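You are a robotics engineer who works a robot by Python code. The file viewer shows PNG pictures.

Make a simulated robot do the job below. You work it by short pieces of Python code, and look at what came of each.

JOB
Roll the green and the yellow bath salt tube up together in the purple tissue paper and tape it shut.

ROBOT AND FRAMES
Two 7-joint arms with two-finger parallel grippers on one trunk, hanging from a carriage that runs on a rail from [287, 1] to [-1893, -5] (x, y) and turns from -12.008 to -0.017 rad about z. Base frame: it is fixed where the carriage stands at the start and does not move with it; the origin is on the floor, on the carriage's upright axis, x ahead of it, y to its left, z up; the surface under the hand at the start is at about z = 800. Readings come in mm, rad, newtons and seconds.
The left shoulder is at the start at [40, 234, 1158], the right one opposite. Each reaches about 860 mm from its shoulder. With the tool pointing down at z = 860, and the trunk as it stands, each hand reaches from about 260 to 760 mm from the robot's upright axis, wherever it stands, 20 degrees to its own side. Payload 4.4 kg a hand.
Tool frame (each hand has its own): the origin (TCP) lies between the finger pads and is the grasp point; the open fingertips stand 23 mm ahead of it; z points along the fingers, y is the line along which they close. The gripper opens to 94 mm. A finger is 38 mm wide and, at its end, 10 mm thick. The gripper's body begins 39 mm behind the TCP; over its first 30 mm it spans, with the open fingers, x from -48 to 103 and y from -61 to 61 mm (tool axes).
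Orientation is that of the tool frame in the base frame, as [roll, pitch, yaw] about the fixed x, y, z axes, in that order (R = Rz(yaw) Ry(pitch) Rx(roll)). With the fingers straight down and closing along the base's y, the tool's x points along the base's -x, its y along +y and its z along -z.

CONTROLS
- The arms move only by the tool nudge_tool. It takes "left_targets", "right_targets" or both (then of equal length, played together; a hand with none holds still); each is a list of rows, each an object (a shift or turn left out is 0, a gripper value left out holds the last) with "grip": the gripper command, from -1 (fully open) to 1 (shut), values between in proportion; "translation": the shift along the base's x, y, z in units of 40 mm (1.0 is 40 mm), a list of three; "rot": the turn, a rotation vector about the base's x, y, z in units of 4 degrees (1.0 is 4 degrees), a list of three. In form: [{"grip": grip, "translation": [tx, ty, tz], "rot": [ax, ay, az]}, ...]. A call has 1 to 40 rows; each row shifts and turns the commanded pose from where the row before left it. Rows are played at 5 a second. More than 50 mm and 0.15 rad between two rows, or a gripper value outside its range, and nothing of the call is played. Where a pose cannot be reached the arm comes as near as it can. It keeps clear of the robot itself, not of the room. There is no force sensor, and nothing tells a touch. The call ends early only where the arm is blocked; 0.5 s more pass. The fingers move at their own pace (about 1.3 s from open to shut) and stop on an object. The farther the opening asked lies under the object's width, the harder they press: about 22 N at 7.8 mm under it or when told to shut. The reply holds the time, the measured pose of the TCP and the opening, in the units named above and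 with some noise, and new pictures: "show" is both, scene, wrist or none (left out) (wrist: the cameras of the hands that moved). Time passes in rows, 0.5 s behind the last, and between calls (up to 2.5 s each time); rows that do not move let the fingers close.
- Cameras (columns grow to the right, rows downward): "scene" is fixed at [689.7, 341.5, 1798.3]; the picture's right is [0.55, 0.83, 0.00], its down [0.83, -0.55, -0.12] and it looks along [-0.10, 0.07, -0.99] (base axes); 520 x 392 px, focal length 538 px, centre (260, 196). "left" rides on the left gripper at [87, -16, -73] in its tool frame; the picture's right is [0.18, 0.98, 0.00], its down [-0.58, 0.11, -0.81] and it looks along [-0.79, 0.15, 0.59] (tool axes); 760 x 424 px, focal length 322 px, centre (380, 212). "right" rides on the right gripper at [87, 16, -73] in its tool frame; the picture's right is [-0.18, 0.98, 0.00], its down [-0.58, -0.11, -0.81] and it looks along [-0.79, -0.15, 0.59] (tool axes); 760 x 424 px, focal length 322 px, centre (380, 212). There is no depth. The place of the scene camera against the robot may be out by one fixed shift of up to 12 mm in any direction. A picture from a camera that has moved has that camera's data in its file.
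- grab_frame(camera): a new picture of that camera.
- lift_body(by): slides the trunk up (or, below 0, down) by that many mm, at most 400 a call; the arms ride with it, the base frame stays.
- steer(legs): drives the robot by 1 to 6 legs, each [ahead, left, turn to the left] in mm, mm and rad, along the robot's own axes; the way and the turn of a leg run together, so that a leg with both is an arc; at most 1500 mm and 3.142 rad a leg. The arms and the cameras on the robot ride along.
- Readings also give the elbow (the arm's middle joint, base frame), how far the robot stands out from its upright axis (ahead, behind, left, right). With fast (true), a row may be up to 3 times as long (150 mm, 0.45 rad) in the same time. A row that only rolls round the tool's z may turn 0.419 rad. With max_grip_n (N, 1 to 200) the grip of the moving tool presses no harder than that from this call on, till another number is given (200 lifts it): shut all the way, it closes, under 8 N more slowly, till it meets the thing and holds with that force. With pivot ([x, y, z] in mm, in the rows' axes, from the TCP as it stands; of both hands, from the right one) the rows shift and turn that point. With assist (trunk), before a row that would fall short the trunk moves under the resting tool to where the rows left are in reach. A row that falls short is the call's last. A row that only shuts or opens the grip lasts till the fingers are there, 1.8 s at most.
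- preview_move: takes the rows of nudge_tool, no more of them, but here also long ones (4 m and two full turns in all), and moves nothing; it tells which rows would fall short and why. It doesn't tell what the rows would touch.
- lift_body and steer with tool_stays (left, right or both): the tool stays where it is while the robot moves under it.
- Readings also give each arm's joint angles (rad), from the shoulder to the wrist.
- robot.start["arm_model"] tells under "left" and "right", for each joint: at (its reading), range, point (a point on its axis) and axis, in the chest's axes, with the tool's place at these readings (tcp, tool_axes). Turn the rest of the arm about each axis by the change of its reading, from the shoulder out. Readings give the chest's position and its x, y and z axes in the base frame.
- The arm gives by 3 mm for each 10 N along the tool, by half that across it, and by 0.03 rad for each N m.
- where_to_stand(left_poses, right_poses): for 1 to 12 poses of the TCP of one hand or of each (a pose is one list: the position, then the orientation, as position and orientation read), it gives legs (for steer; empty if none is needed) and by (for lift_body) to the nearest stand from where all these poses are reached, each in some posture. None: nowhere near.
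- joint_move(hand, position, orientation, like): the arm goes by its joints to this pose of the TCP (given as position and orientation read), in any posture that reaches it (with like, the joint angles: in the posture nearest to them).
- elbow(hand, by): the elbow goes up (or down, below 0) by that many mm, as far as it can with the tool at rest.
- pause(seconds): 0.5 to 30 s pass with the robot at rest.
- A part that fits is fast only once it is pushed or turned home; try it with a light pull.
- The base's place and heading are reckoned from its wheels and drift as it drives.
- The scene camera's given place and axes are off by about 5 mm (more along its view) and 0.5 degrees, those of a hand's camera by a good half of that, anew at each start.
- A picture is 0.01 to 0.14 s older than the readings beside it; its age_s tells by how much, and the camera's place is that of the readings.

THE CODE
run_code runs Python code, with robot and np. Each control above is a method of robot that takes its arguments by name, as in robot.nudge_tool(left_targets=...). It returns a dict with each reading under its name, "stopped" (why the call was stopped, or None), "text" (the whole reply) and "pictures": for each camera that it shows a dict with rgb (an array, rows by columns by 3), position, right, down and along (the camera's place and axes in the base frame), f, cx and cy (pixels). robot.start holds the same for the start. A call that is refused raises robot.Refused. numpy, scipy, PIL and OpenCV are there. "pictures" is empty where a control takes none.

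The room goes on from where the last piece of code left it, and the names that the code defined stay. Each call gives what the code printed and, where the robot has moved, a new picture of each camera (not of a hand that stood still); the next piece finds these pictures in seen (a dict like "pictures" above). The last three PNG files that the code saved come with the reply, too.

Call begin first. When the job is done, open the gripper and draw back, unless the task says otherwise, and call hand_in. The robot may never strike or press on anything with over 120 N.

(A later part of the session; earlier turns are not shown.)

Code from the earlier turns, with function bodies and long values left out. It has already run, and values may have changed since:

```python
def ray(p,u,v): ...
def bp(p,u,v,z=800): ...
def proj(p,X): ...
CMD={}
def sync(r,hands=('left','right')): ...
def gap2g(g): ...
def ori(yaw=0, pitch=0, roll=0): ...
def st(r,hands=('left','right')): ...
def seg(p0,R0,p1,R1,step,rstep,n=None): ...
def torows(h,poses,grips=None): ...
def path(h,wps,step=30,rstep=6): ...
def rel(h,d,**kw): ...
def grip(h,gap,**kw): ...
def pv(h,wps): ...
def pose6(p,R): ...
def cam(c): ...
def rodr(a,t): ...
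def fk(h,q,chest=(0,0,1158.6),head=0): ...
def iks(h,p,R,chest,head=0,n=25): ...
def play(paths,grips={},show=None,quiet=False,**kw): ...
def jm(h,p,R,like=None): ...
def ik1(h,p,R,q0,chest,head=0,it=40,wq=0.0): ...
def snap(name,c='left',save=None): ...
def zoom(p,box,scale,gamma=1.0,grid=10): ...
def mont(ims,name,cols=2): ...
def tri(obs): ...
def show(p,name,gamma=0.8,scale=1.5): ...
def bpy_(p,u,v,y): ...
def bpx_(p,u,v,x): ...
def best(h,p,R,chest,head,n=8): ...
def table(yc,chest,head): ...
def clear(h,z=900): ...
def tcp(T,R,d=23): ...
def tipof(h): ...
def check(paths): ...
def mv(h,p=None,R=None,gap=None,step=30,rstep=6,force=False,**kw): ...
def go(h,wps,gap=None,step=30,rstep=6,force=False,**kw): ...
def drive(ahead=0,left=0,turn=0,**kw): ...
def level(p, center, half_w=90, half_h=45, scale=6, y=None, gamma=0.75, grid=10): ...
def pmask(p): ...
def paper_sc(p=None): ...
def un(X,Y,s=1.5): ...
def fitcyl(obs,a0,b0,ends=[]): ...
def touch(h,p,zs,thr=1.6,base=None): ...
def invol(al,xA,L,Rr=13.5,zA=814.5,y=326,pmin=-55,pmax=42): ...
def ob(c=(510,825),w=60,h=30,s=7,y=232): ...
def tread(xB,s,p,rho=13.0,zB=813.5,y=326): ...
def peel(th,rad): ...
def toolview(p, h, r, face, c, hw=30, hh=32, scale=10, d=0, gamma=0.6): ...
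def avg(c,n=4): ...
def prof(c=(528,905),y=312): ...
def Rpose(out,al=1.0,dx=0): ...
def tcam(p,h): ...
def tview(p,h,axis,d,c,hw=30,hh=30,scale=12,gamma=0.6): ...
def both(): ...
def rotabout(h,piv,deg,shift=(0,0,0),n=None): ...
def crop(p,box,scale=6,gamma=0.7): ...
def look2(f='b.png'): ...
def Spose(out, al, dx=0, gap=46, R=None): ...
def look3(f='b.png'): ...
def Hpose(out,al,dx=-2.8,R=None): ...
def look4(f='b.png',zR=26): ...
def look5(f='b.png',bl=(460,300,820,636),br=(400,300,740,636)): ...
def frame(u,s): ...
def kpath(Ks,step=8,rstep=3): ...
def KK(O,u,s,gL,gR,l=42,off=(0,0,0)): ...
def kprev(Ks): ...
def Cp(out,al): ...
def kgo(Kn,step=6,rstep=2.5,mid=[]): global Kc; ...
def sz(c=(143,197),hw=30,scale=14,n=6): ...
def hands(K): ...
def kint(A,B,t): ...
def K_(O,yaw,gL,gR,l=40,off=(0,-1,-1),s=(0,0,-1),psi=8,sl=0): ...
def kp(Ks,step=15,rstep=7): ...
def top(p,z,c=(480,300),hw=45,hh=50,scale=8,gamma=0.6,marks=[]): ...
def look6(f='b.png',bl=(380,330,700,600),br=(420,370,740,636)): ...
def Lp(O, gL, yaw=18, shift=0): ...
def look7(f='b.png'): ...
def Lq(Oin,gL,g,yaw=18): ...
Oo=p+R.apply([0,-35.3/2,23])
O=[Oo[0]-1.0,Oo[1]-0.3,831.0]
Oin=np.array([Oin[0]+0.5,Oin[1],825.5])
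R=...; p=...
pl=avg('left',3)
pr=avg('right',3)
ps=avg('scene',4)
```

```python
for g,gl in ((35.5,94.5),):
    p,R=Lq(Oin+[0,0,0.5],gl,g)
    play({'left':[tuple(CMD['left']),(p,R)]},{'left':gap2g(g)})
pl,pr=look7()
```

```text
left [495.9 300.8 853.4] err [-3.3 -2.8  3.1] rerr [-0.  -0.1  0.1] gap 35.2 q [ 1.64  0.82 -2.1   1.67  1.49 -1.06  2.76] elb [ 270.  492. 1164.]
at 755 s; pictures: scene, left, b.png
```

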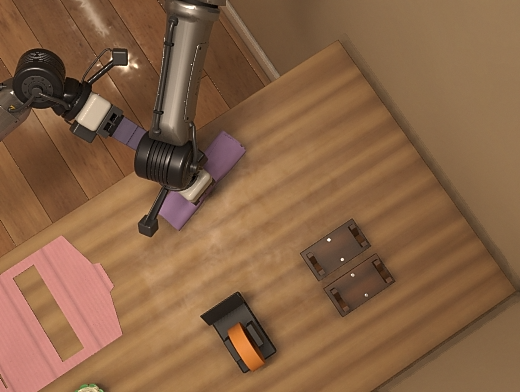

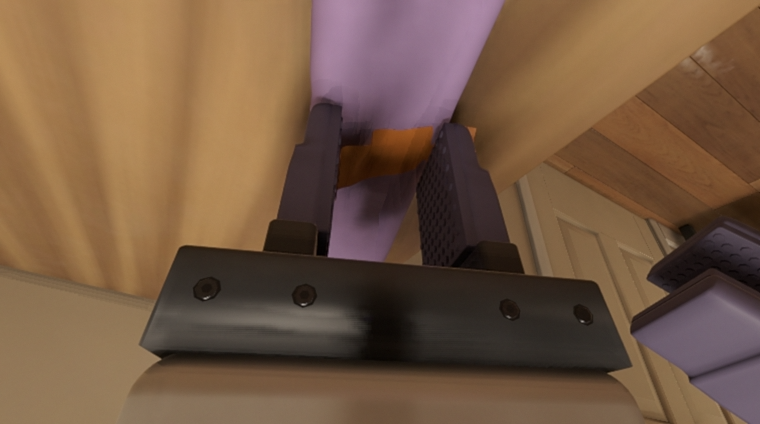

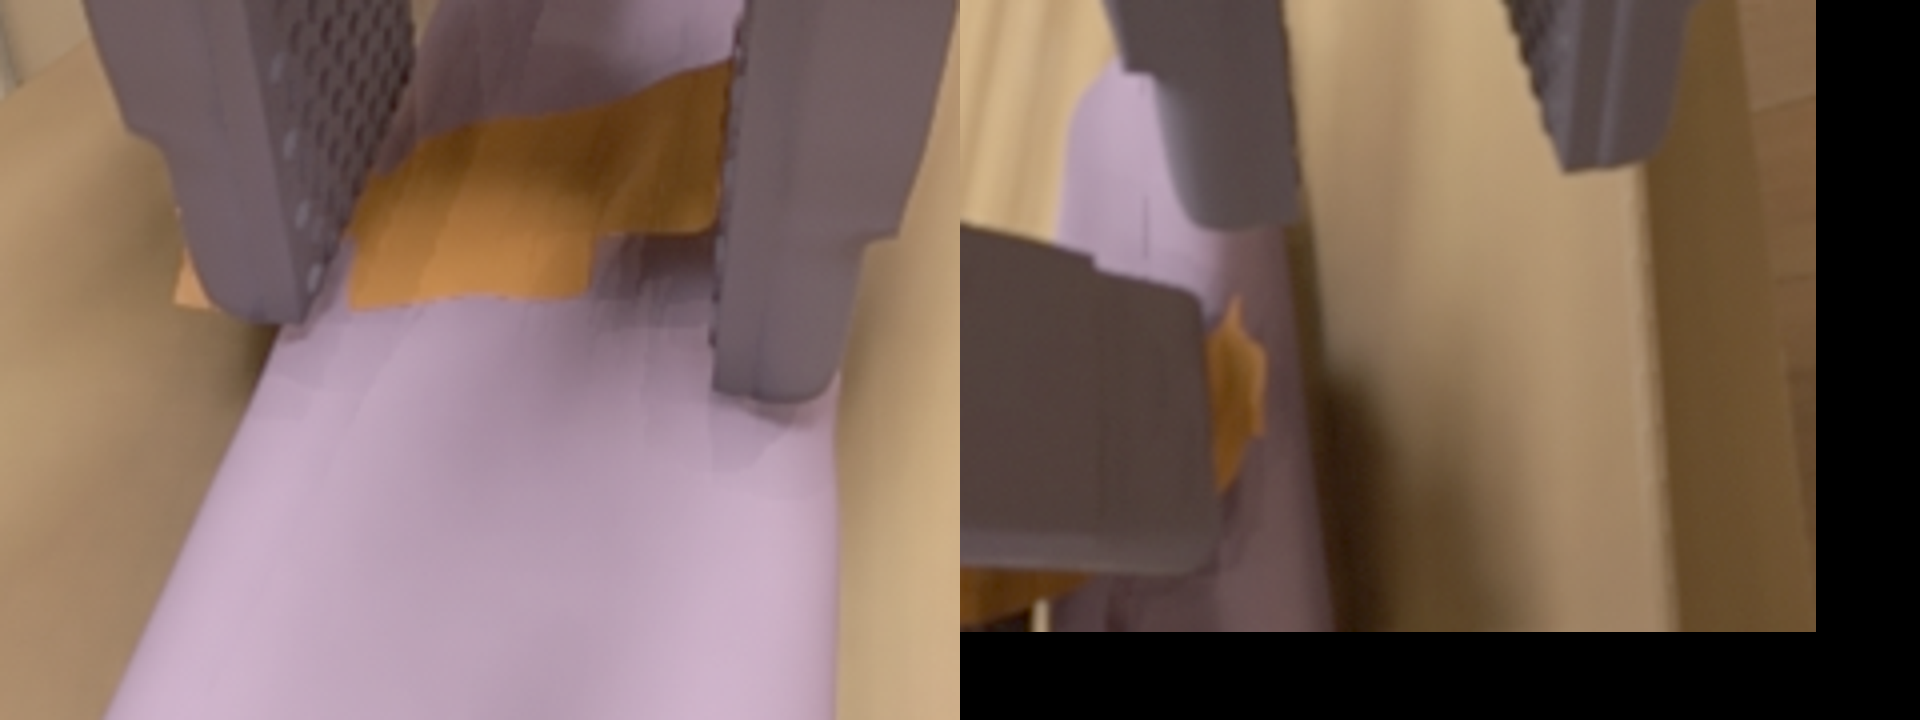

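```python
for g,gl in ((41.5,92.5),):
    p,R=Lq(Oin+[0,0,0.5],gl,g)
    play({'left':[tuple(CMD['left']),(p,R)]},{'left':gap2g(g)})
pl,pr=look7()
```

```text
left [499.5 301.  853.6] err [-3.4 -3.8  3.7] rerr [-0.3 -0.2  0.3] gap 41.5 q [ 1.63  0.81 -2.09  1.64  1.54 -1.07  2.72] elb [ 270.  484. 1161.]
at 756 s; pictures: scene, left, b.png
```

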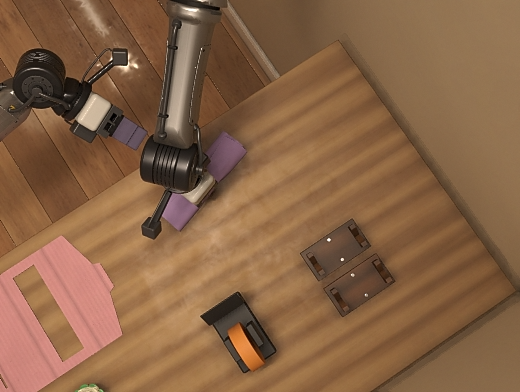

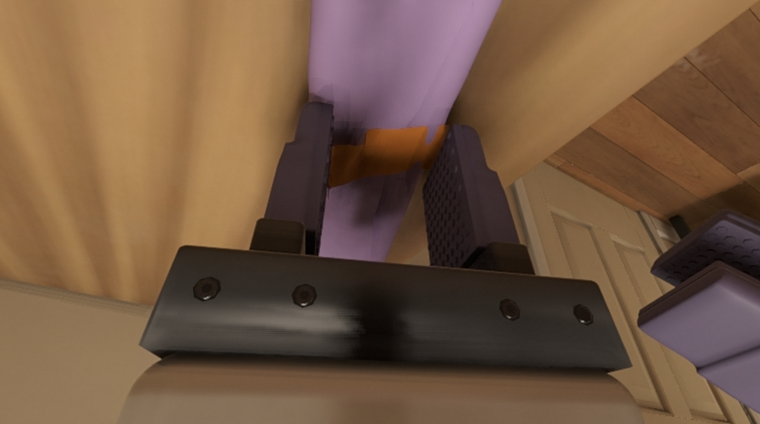

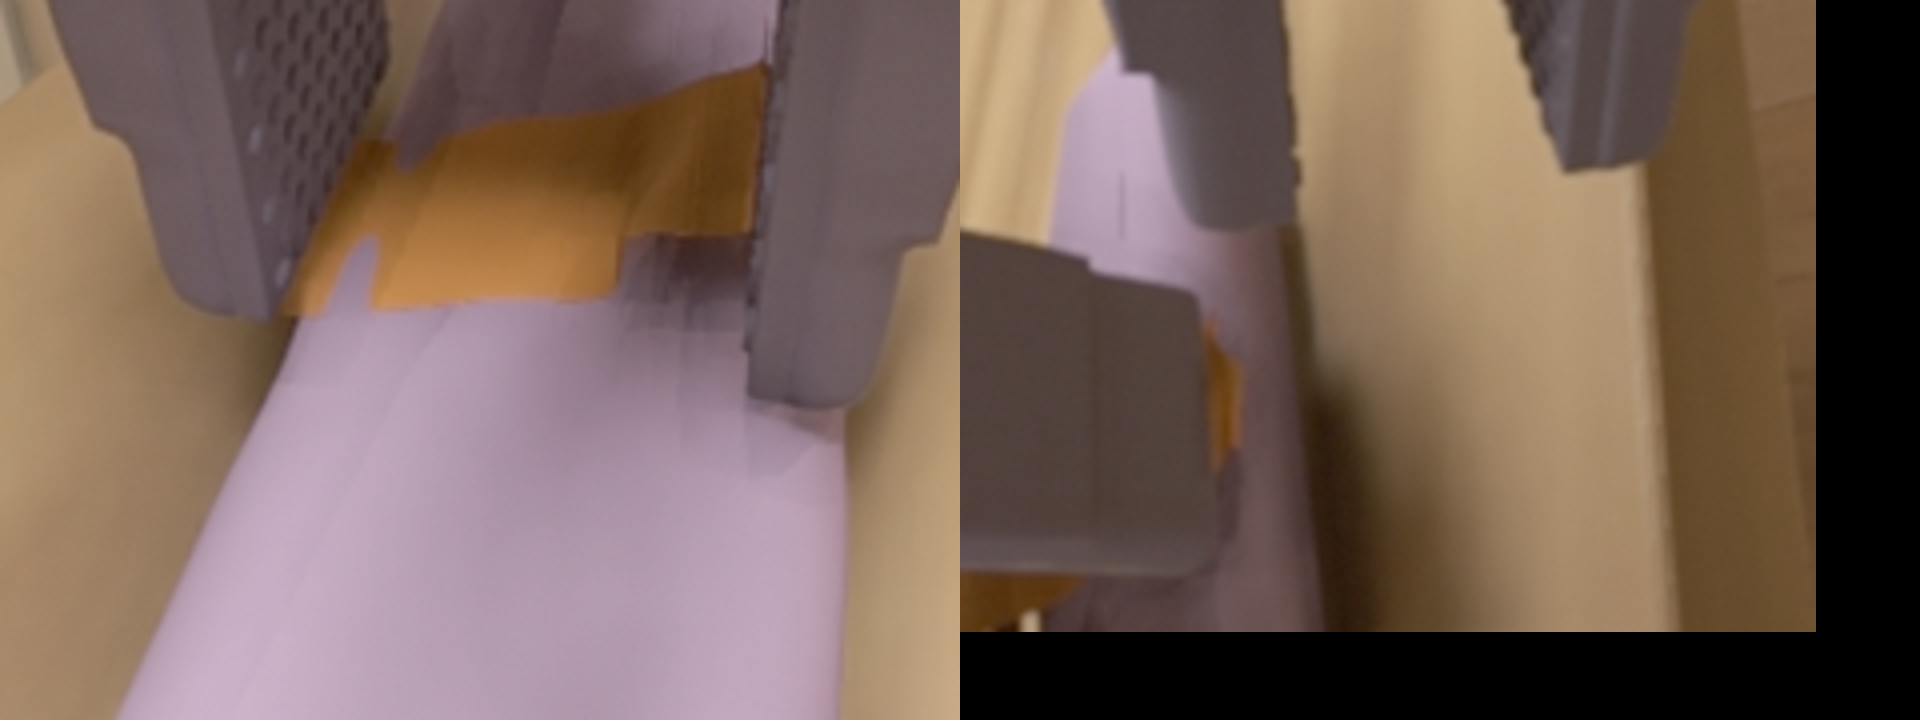

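```python
p,R=CMD['left']; Oo=p+R.apply([0,-41.5/2,23]); print(Oo)
O=[Oo[0]-1.5,Oo[1]-1.5,833.0]
mv('left',*Lp(O,90,shift=41.5/2-0.85),step=1.5,rstep=1.5)
look7('a.png')
for g in (36.5,31.5,26.5):
    grip('left',g,max_grip_n=30)
    mv('left',*Lp(O,90,shift=(g-1.7)/2),step=1.5,quiet=True)
pl,pr=look7()
```

```text
[523.54220068 311.48654363 827.81020458]
left [500.7 301.9 859.1] err [-2.4 -1.9  3.1] rerr [-0.  -0.2  0.2] gap 41.5 q [ 1.63  0.8  -2.07  1.62  1.59 -1.11  2.68] elb [ 271.  485. 1165.]
left [500.6 301.9 859.1] err [-2.5 -1.9  3.1] rerr [-0.  -0.2  0.2] gap 36.2 q [ 1.63  0.8  -2.07  1.62  1.59 -1.11  2.68] elb [ 271.  485. 1165.]
left [503.1 302.7 858.4] err [-2.4 -1.9  2.4] rerr [-0.  -0.1  0. ] gap 31.5 q [ 1.63  0.8  -2.07  1.61  1.6  -1.11  2.67] elb [ 272.  483. 1162.]
left [504.8 302.4 859.4] err [-3.1 -3.   3.4] rerr [-0.  -0.1  0. ] gap 26.6 q [ 1.63  0.8  -2.07  1.6   1.6  -1.12  2.66] elb [ 275.  485. 1164.]
at 762 s; pictures: scene, left, a.png, b.png
```

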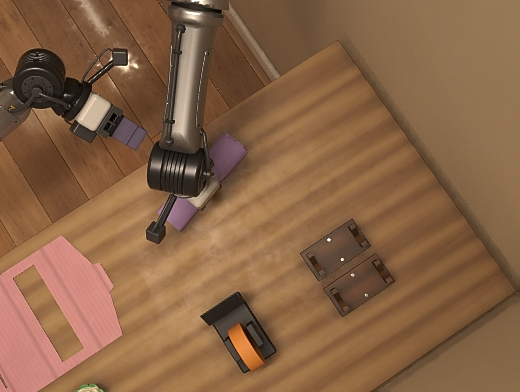

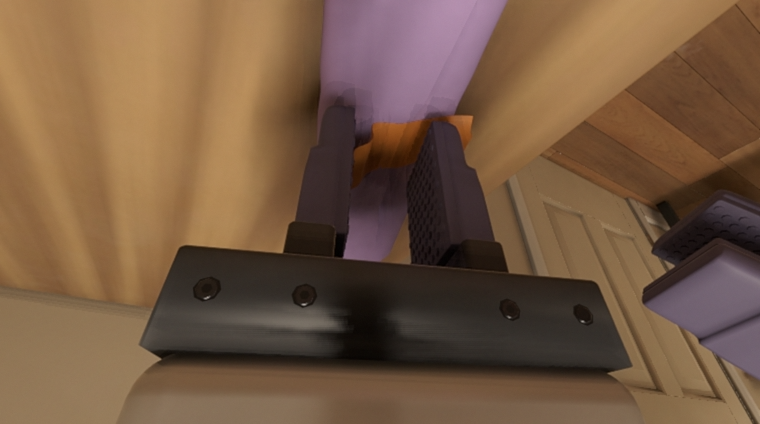

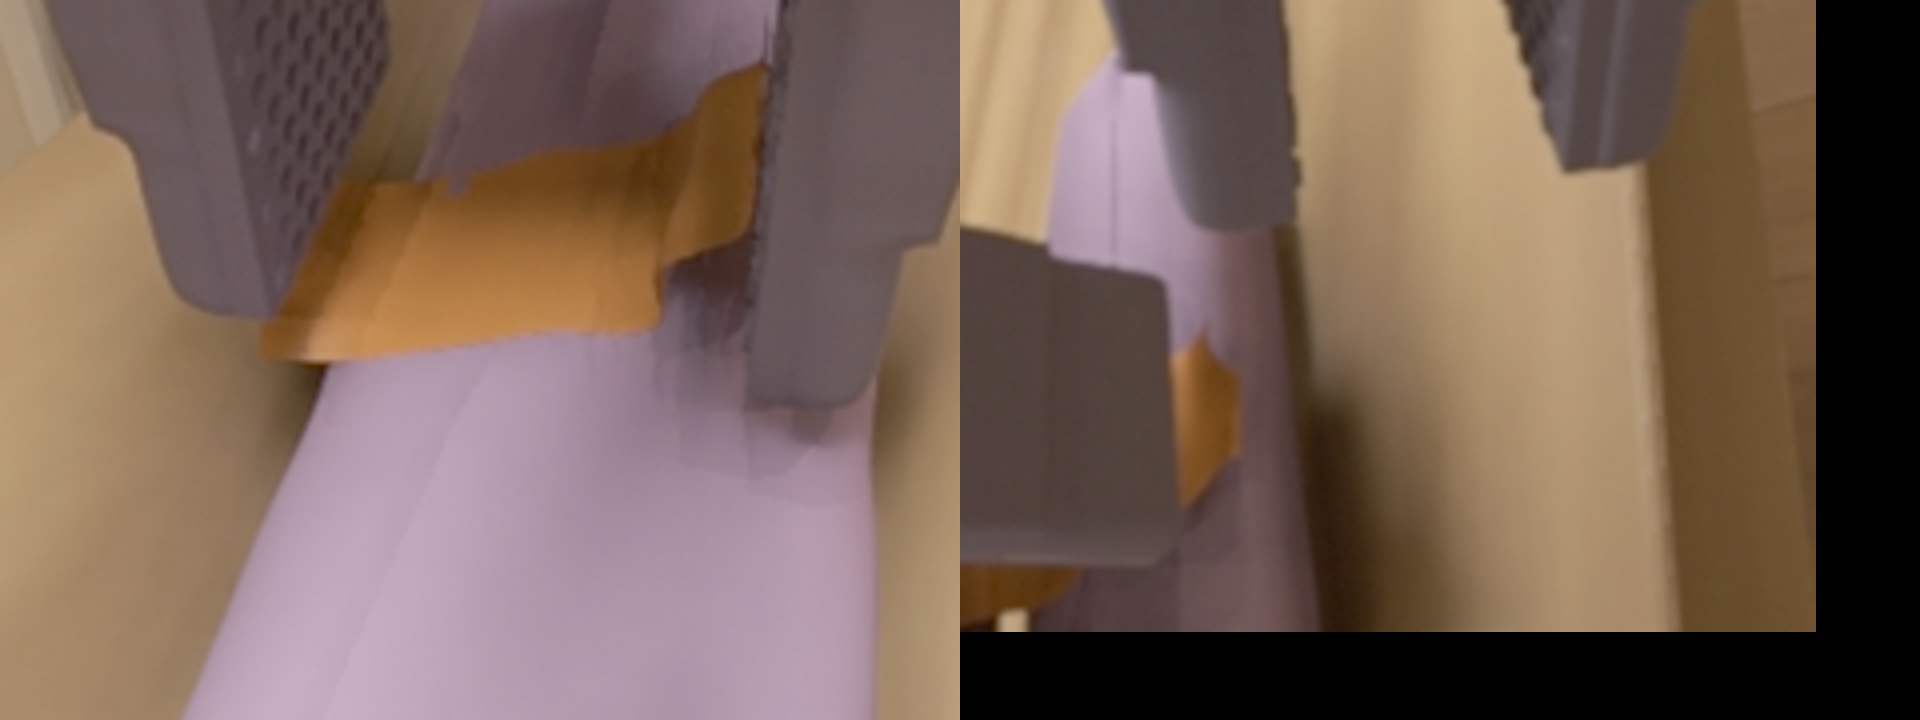

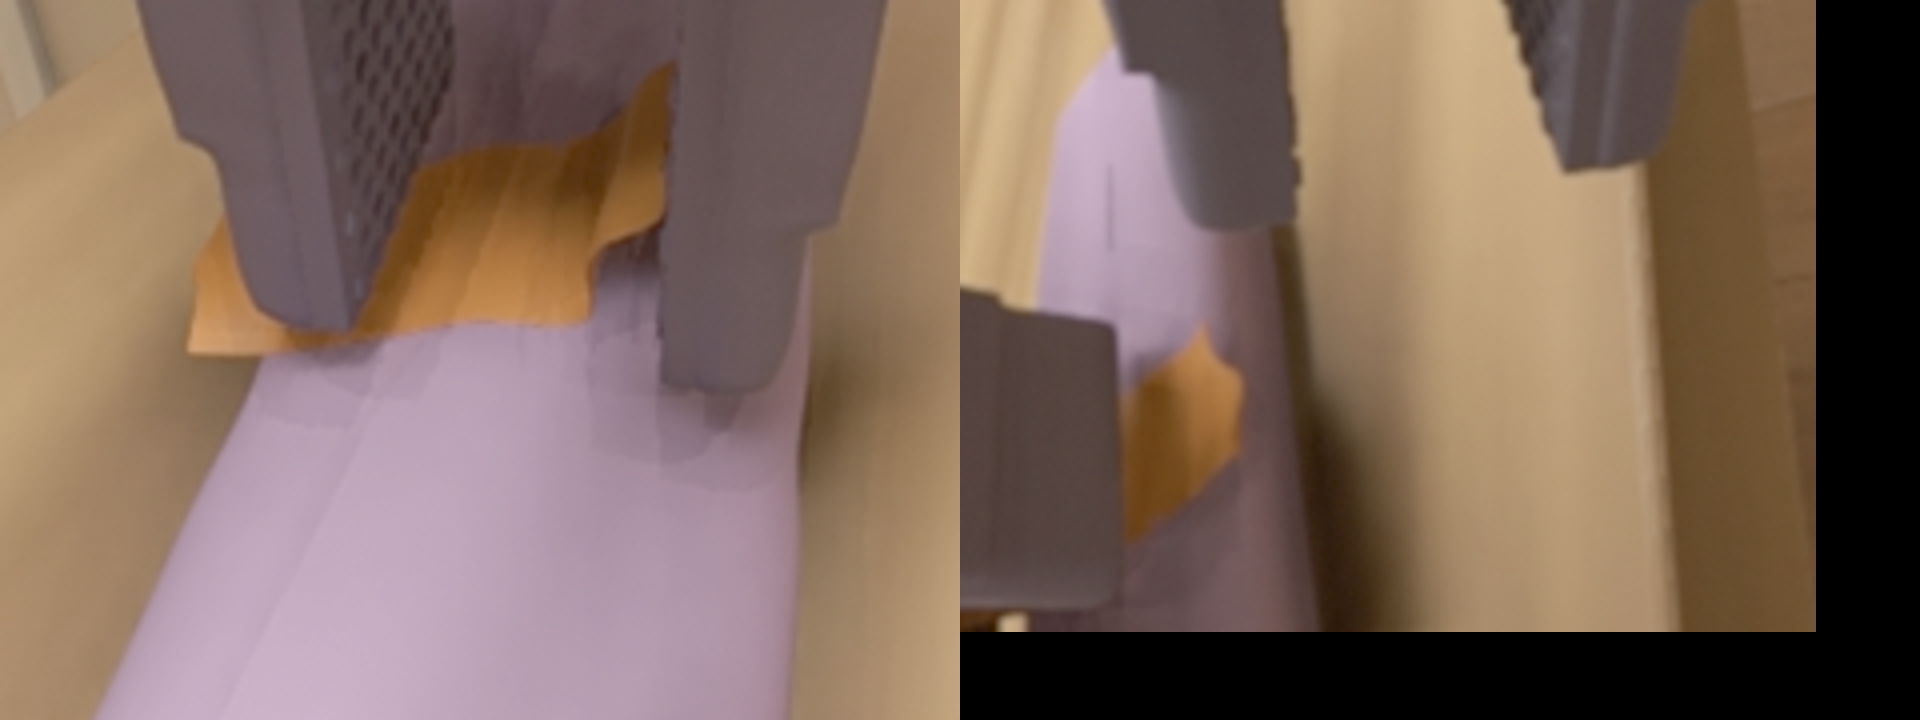

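```python
g=22.5
grip('left',g,max_grip_n=30)
mv('left',*Lp(O,90,shift=(g-1.7)/2),step=1.5)
for z in (828,825,822.5):
    mv('left',*Lp([O[0],O[1],z],90.5,shift=(g-1.7)/2),step=1.2)
pl,pr=look7()
```

```text
left [506.9 303.9 857.8] err [-3.3 -2.3  1.8] rerr [ 0.1 -0.2  0.2] gap 22.4 q [ 1.63  0.79 -2.07  1.59  1.6  -1.12  2.66] elb [ 272.  485. 1163.]
left [509.3 304.  858.8] err [-2.9 -2.8  2.8] rerr [ 0.1 -0.2  0.2] gap 22.4 q [ 1.62  0.79 -2.06  1.58  1.61 -1.12  2.65] elb [ 276.  483. 1162.]
left [509.9 304.6 853.9] err [-2.1 -2.1  3. ] rerr [-0.3 -0.1  0.2] gap 22.4 q [ 1.62  0.79 -2.06  1.58  1.6  -1.1   2.65] elb [ 277.  485. 1156.]
left [510.  304.1 851.8] err [-2.  -2.6  3.9] rerr [-0.5 -0.2  0.2] gap 22.0 q [ 1.61  0.79 -2.06  1.57  1.6  -1.1   2.65] elb [ 273.  486. 1158.]
left [510.8 304.7 850.5] err [-1.2 -2.   5.1] rerr [-0.3 -0.3  0.3] gap 22.5 q [ 1.61  0.79 -2.06  1.57  1.59 -1.1   2.65] elb [ 273.  480. 1157.]
at 766 s; pictures: scene, left, b.png
```

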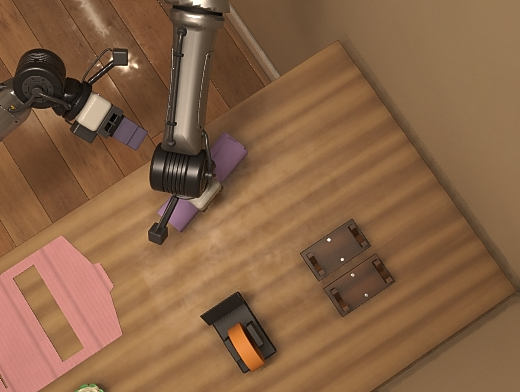

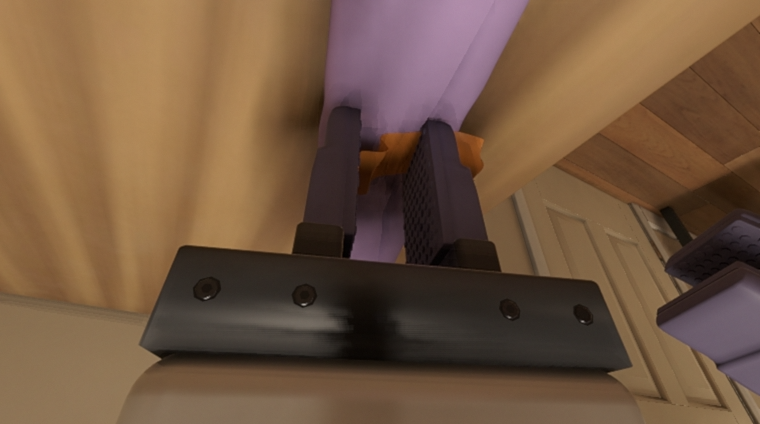

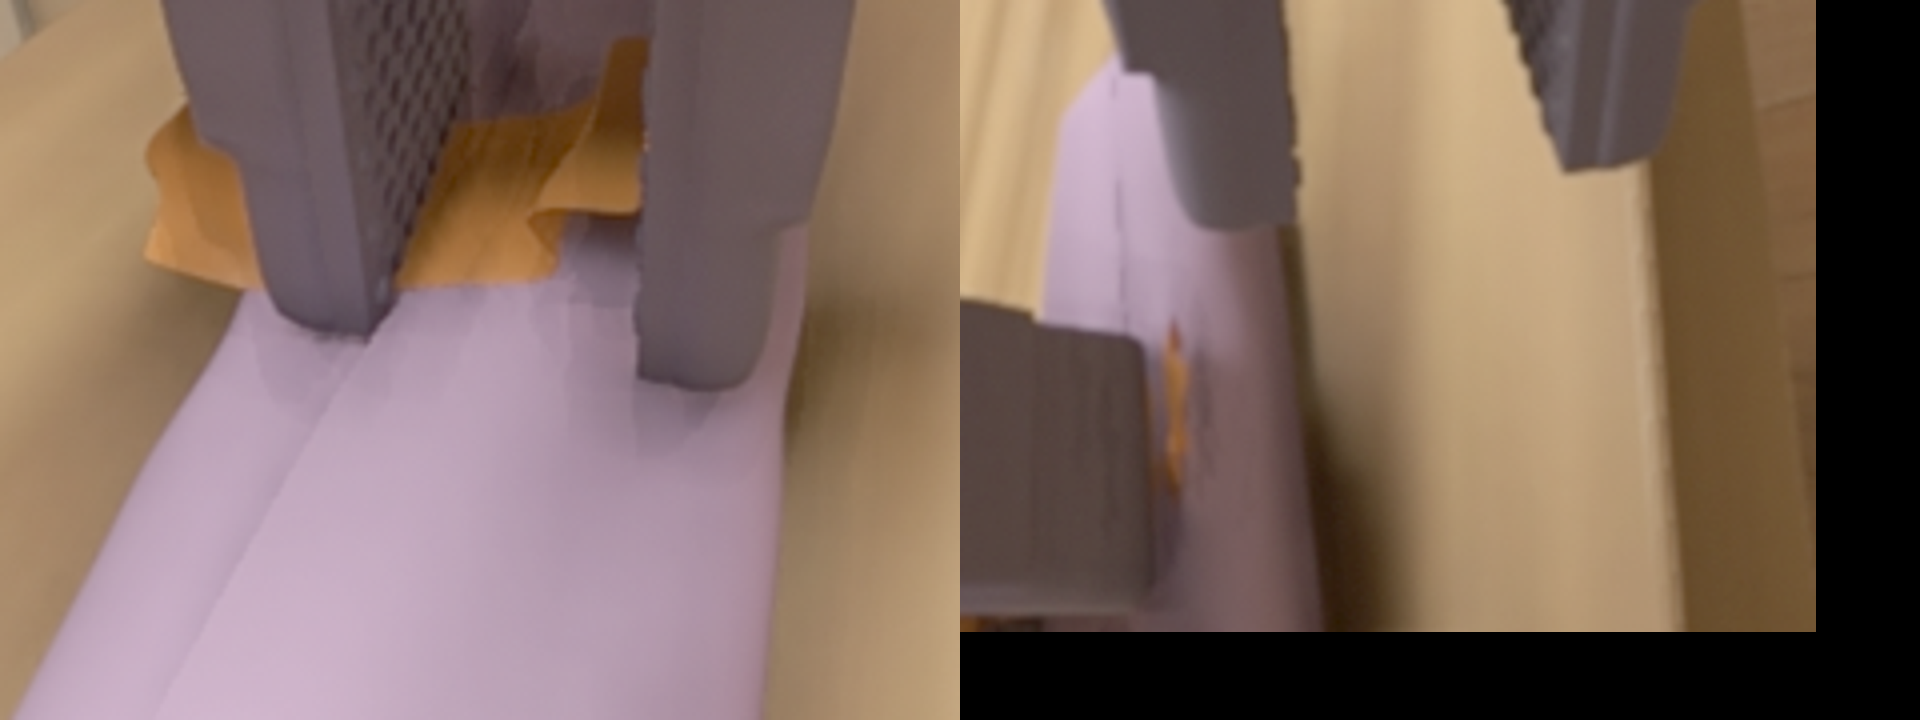

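```python
p,R=CMD['left']; Oin=p+R.apply([0,22.5/2,23]); print(Oin)
for g in (26.5,30.5,34.5):
    p,R=Lq(Oin,91.5,g)
    play({'left':[tuple(CMD['left']),(p,R)]},{'left':gap2g(g)})
pl,pr=look7()
```

```text
[501.45261112 303.29658044 822.31107051]
left [512.2 305.1 849.6] err [-1.3 -2.1  3.9] rerr [-0.  -0.   0.2] gap 25.8 q [ 1.61  0.79 -2.06  1.57  1.58 -1.09  2.66] elb [ 275.  484. 1157.]
left [514.4 305.6 849.9] err [-1.  -2.2  4.2] rerr [-0. -0.  0.] gap 30.1 q [ 1.61  0.78 -2.06  1.57  1.58 -1.09  2.66] elb [ 275.  482. 1156.]
left [515.6 304.9 850.7] err [-1.7 -3.5  4.9] rerr [-0. -0.  0.] gap 34.8 q [ 1.61  0.78 -2.06  1.56  1.58 -1.09  2.65] elb [ 279.  479. 1157.]
at 775 s; pictures: scene, left, b.png
```

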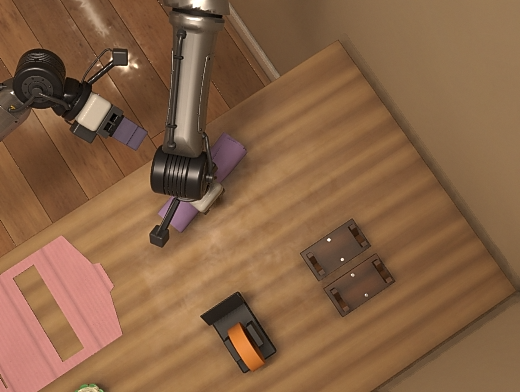

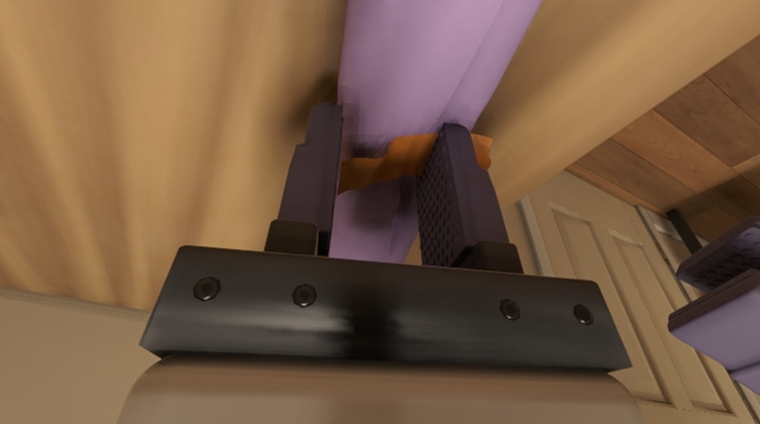

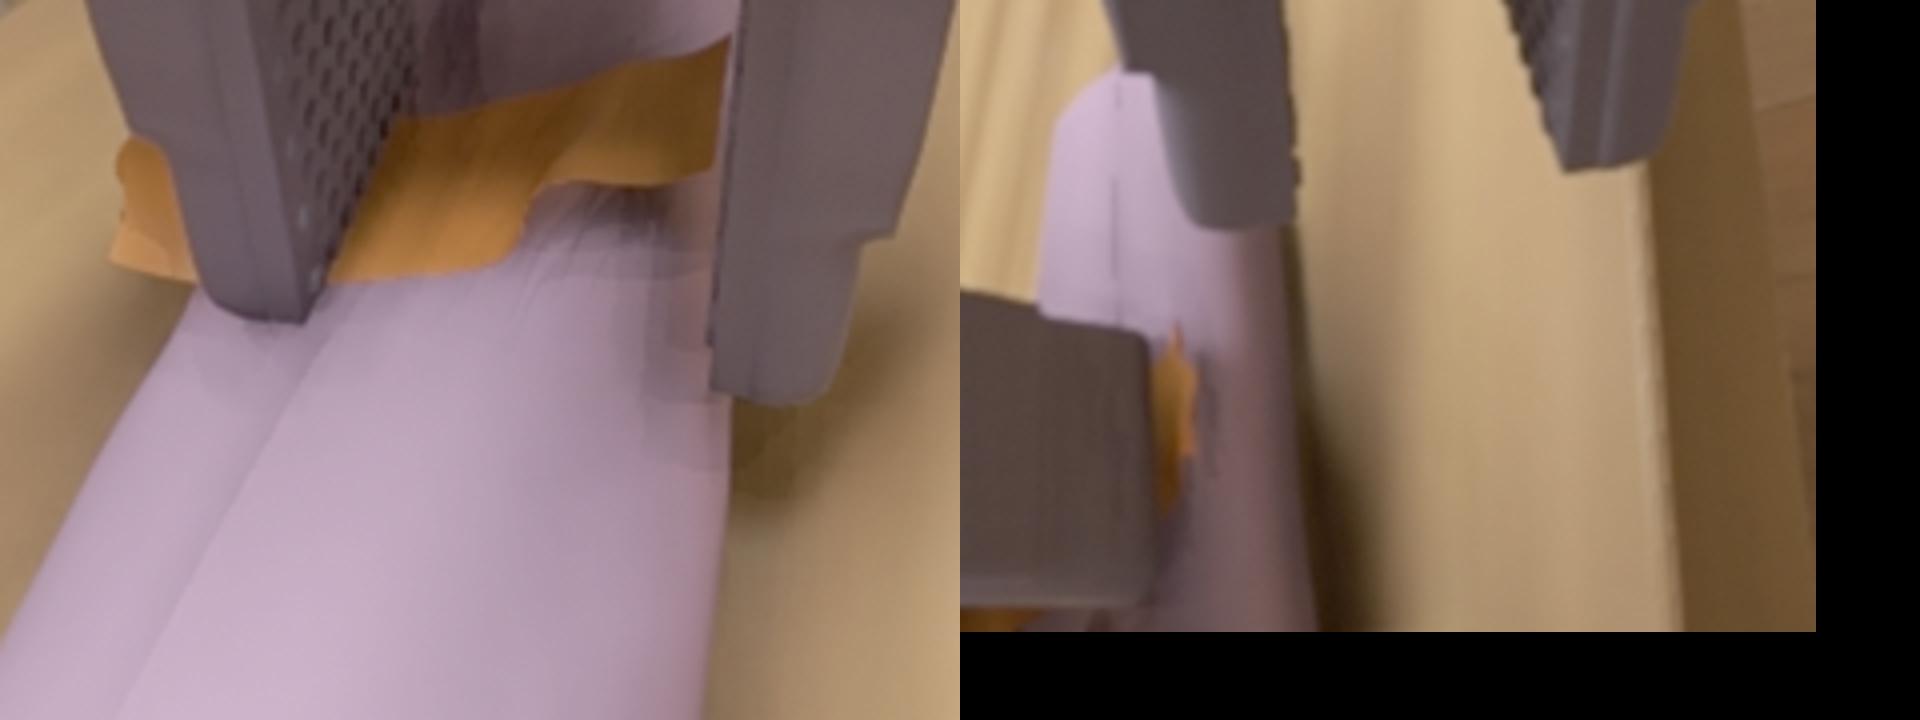

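```python
for g in (39,44):
    p,R=Lq(Oin,91.5,g)
    play({'left':[tuple(CMD['left']),(p,R)]},{'left':gap2g(g)})
pl,pr=look7()
```

```text
left [518.1 305.9 850.7] err [-1.3 -3.2  4.9] rerr [-0.2  0.1  0. ] gap 38.9 q [ 1.6   0.78 -2.06  1.55  1.59 -1.1   2.64] elb [ 276.  481. 1154.]
left [518.6 306.7 851.1] err [-3.2 -3.2  5.2] rerr [ 0.1 -0.  -0. ] gap 43.7 q [ 1.6   0.78 -2.06  1.54  1.59 -1.1   2.64] elb [ 278.  480. 1155.]
at 777 s; pictures: scene, left, b.png
```

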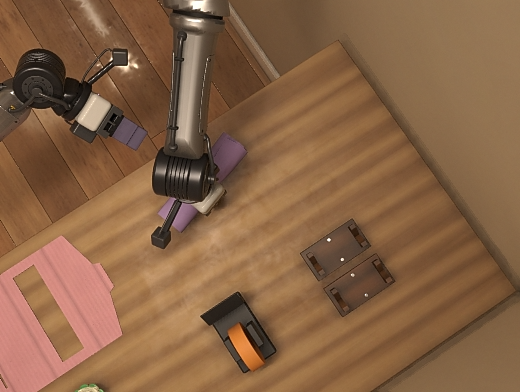

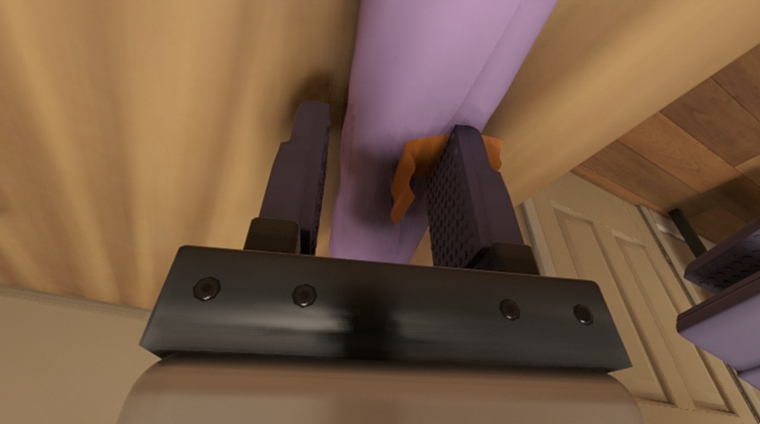

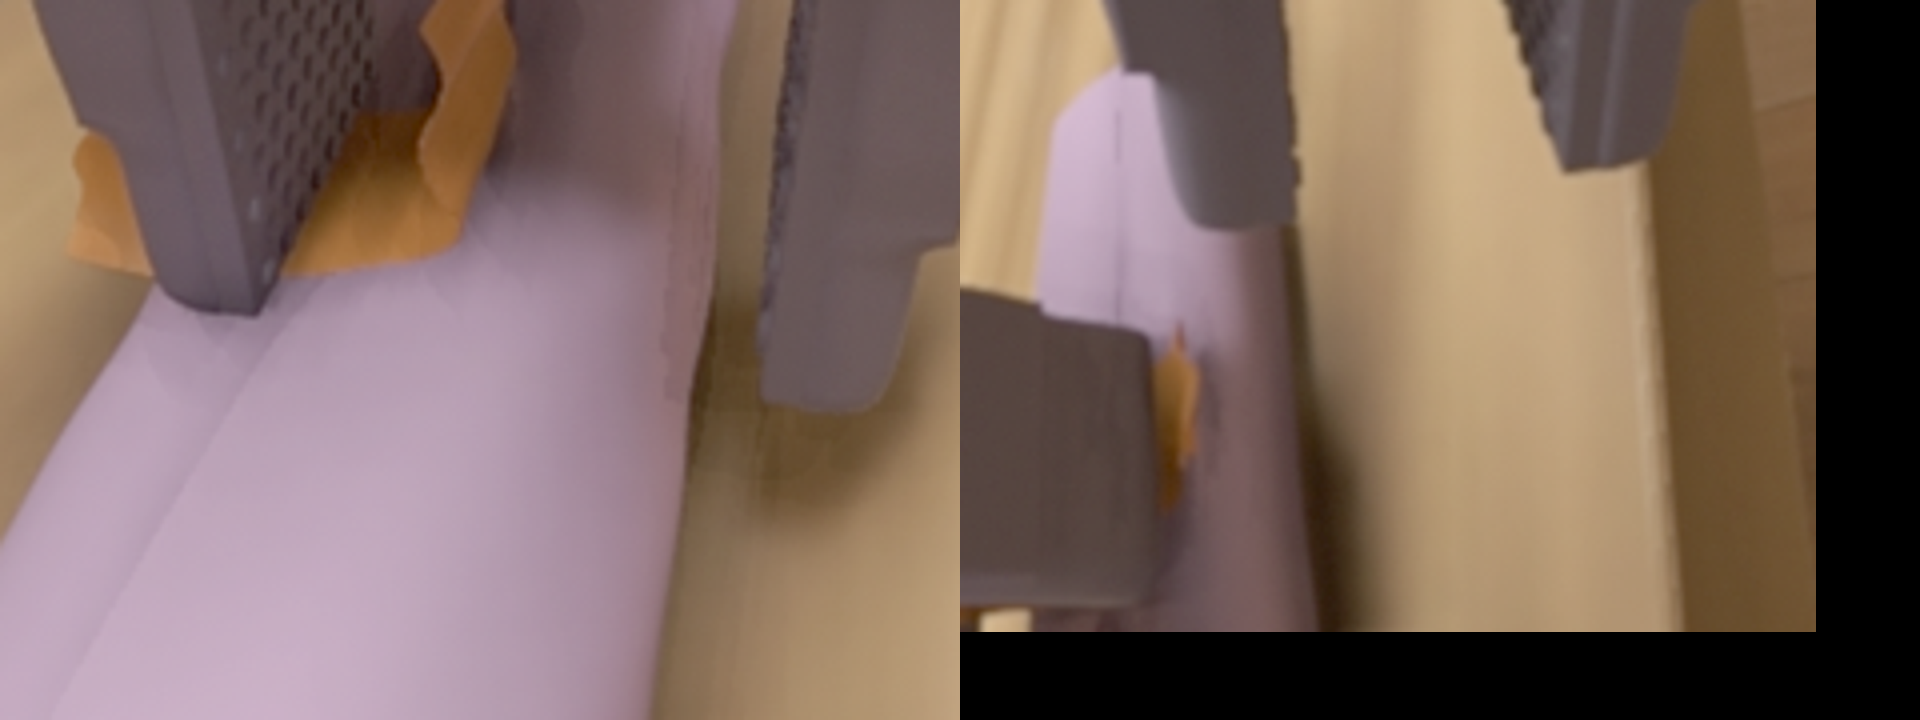

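```python
u18=np.array([np.cos(np.radians(18)),np.sin(np.radians(18)),0]); w18=np.array([-u18[1],u18[0],0])
B0=np.array([Oin[0],Oin[1],0.])
def Pin(a,b,z,gL=90,g=44): return Lq(B0+a*u18+b*w18+[0,0,z],gL,g)
play({'left':path('left',[Pin(0,0,830)],1.5,1.5)})
look7('a.png')
play({'left':path('left',[Pin(10,3,830.5),Pin(24,5,830)],2,1.5)})
pl,pr=look7()
```

```text
left [519.1 307.  855.6] err [-3.3 -3.1  2.6] rerr [ 0.2 -0.1 -0.1] gap 43.7 q [ 1.62  0.77 -2.07  1.52  1.63 -1.11  2.61] elb [ 279.  479. 1163.]
left [540. 320. 856.] err [-3.7 -2.3  3. ] rerr [ 0.2 -0.1  0. ] gap 43.9 q [ 1.6   0.75 -2.04  1.42  1.66 -1.12  2.52] elb [ 284.  471. 1154.]
at 782 s; pictures: scene, left, a.png, b.png
```

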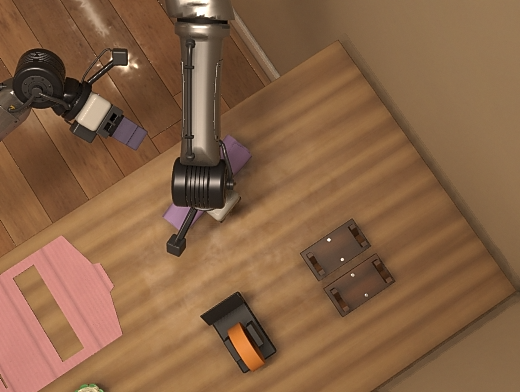

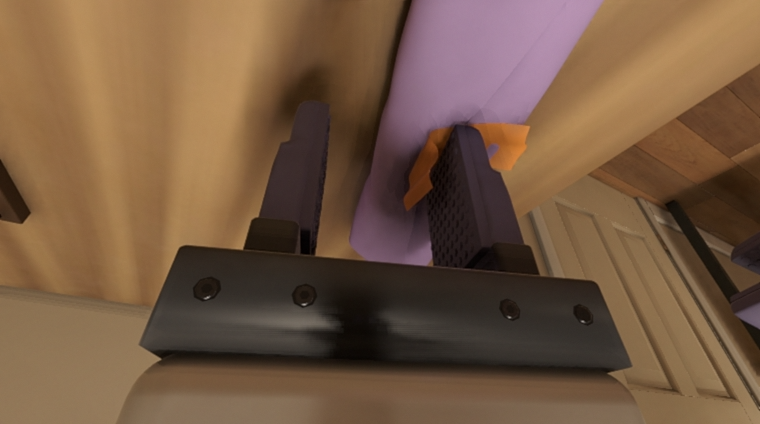

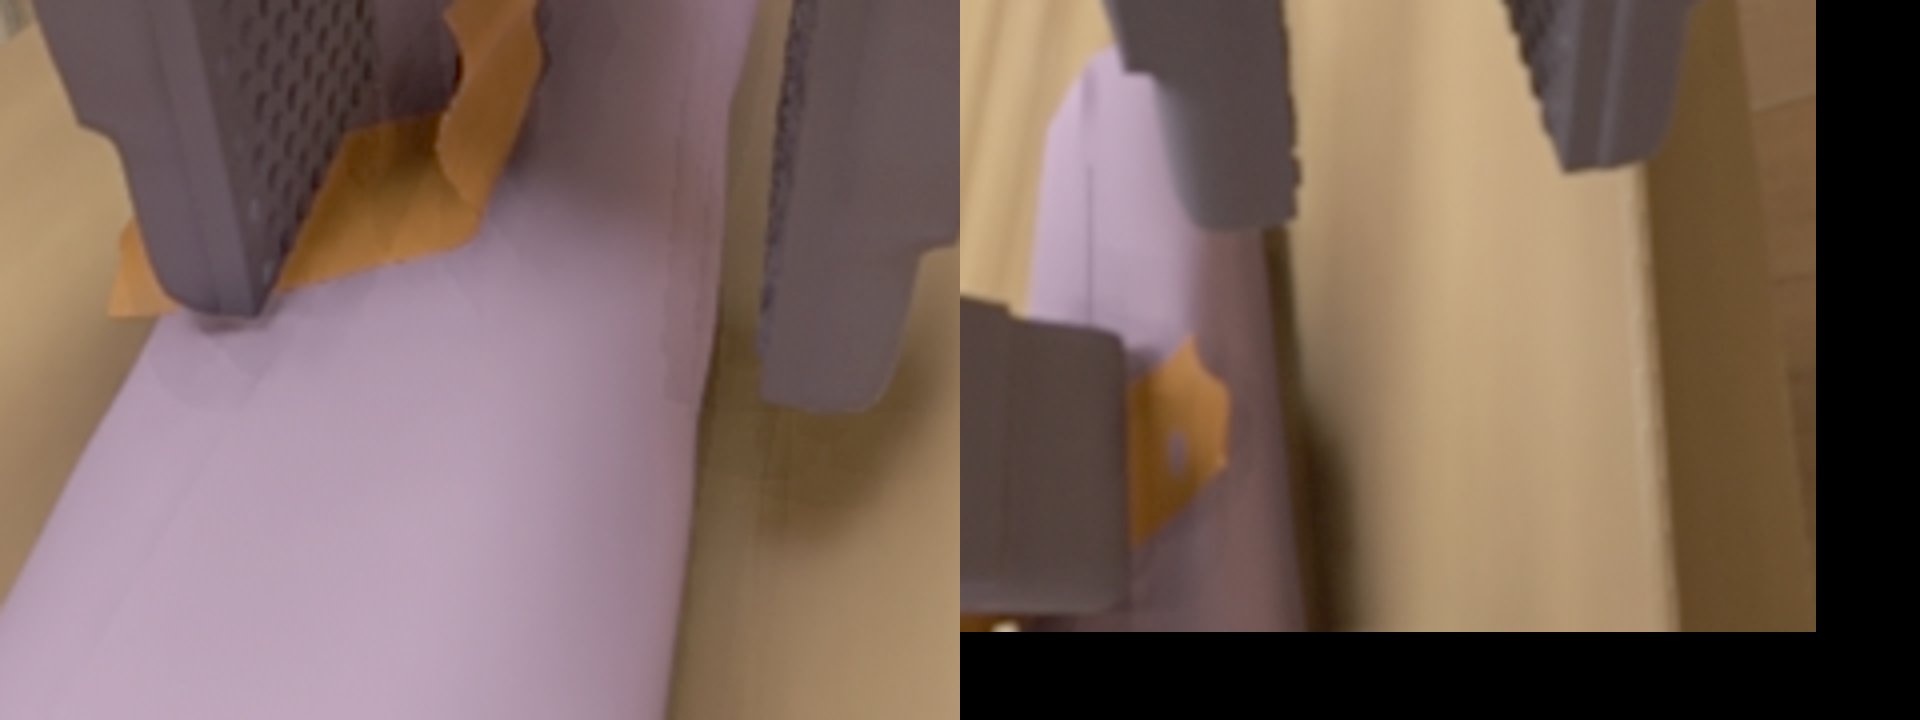

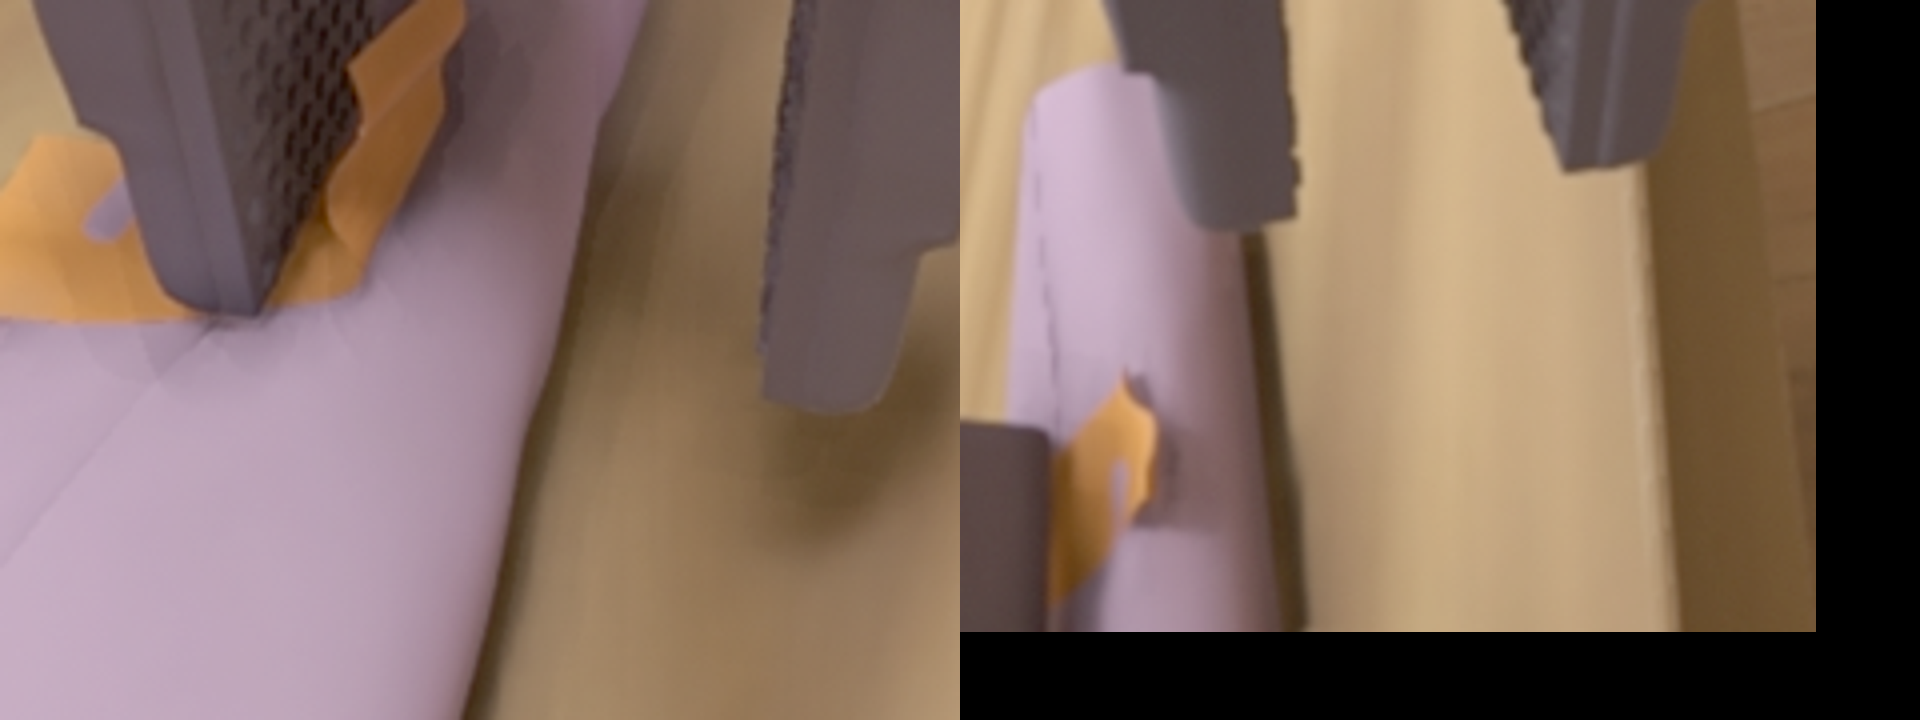

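```python
play({'left':path('left',[Pin(21,5,833),Pin(19,5,845),Pin(10,0,875)],3,1.5)})
pl=avg('left',3); pr=avg('right',3); ps=avg('scene',4)
show(pl,'l.png',0.6); show(pr,'r.png',0.6)
```

```text
left [529.6 309.9 898.8] err [-2.3 -3.3  0.8] rerr [ 0.2 -0.2 -0.1] gap 43.9 q [ 1.71  0.78 -2.06  1.52  1.69 -1.18  2.58] elb [ 277.  481. 1183.]
at 786 s; pictures: scene, left, l.png, r.png
```

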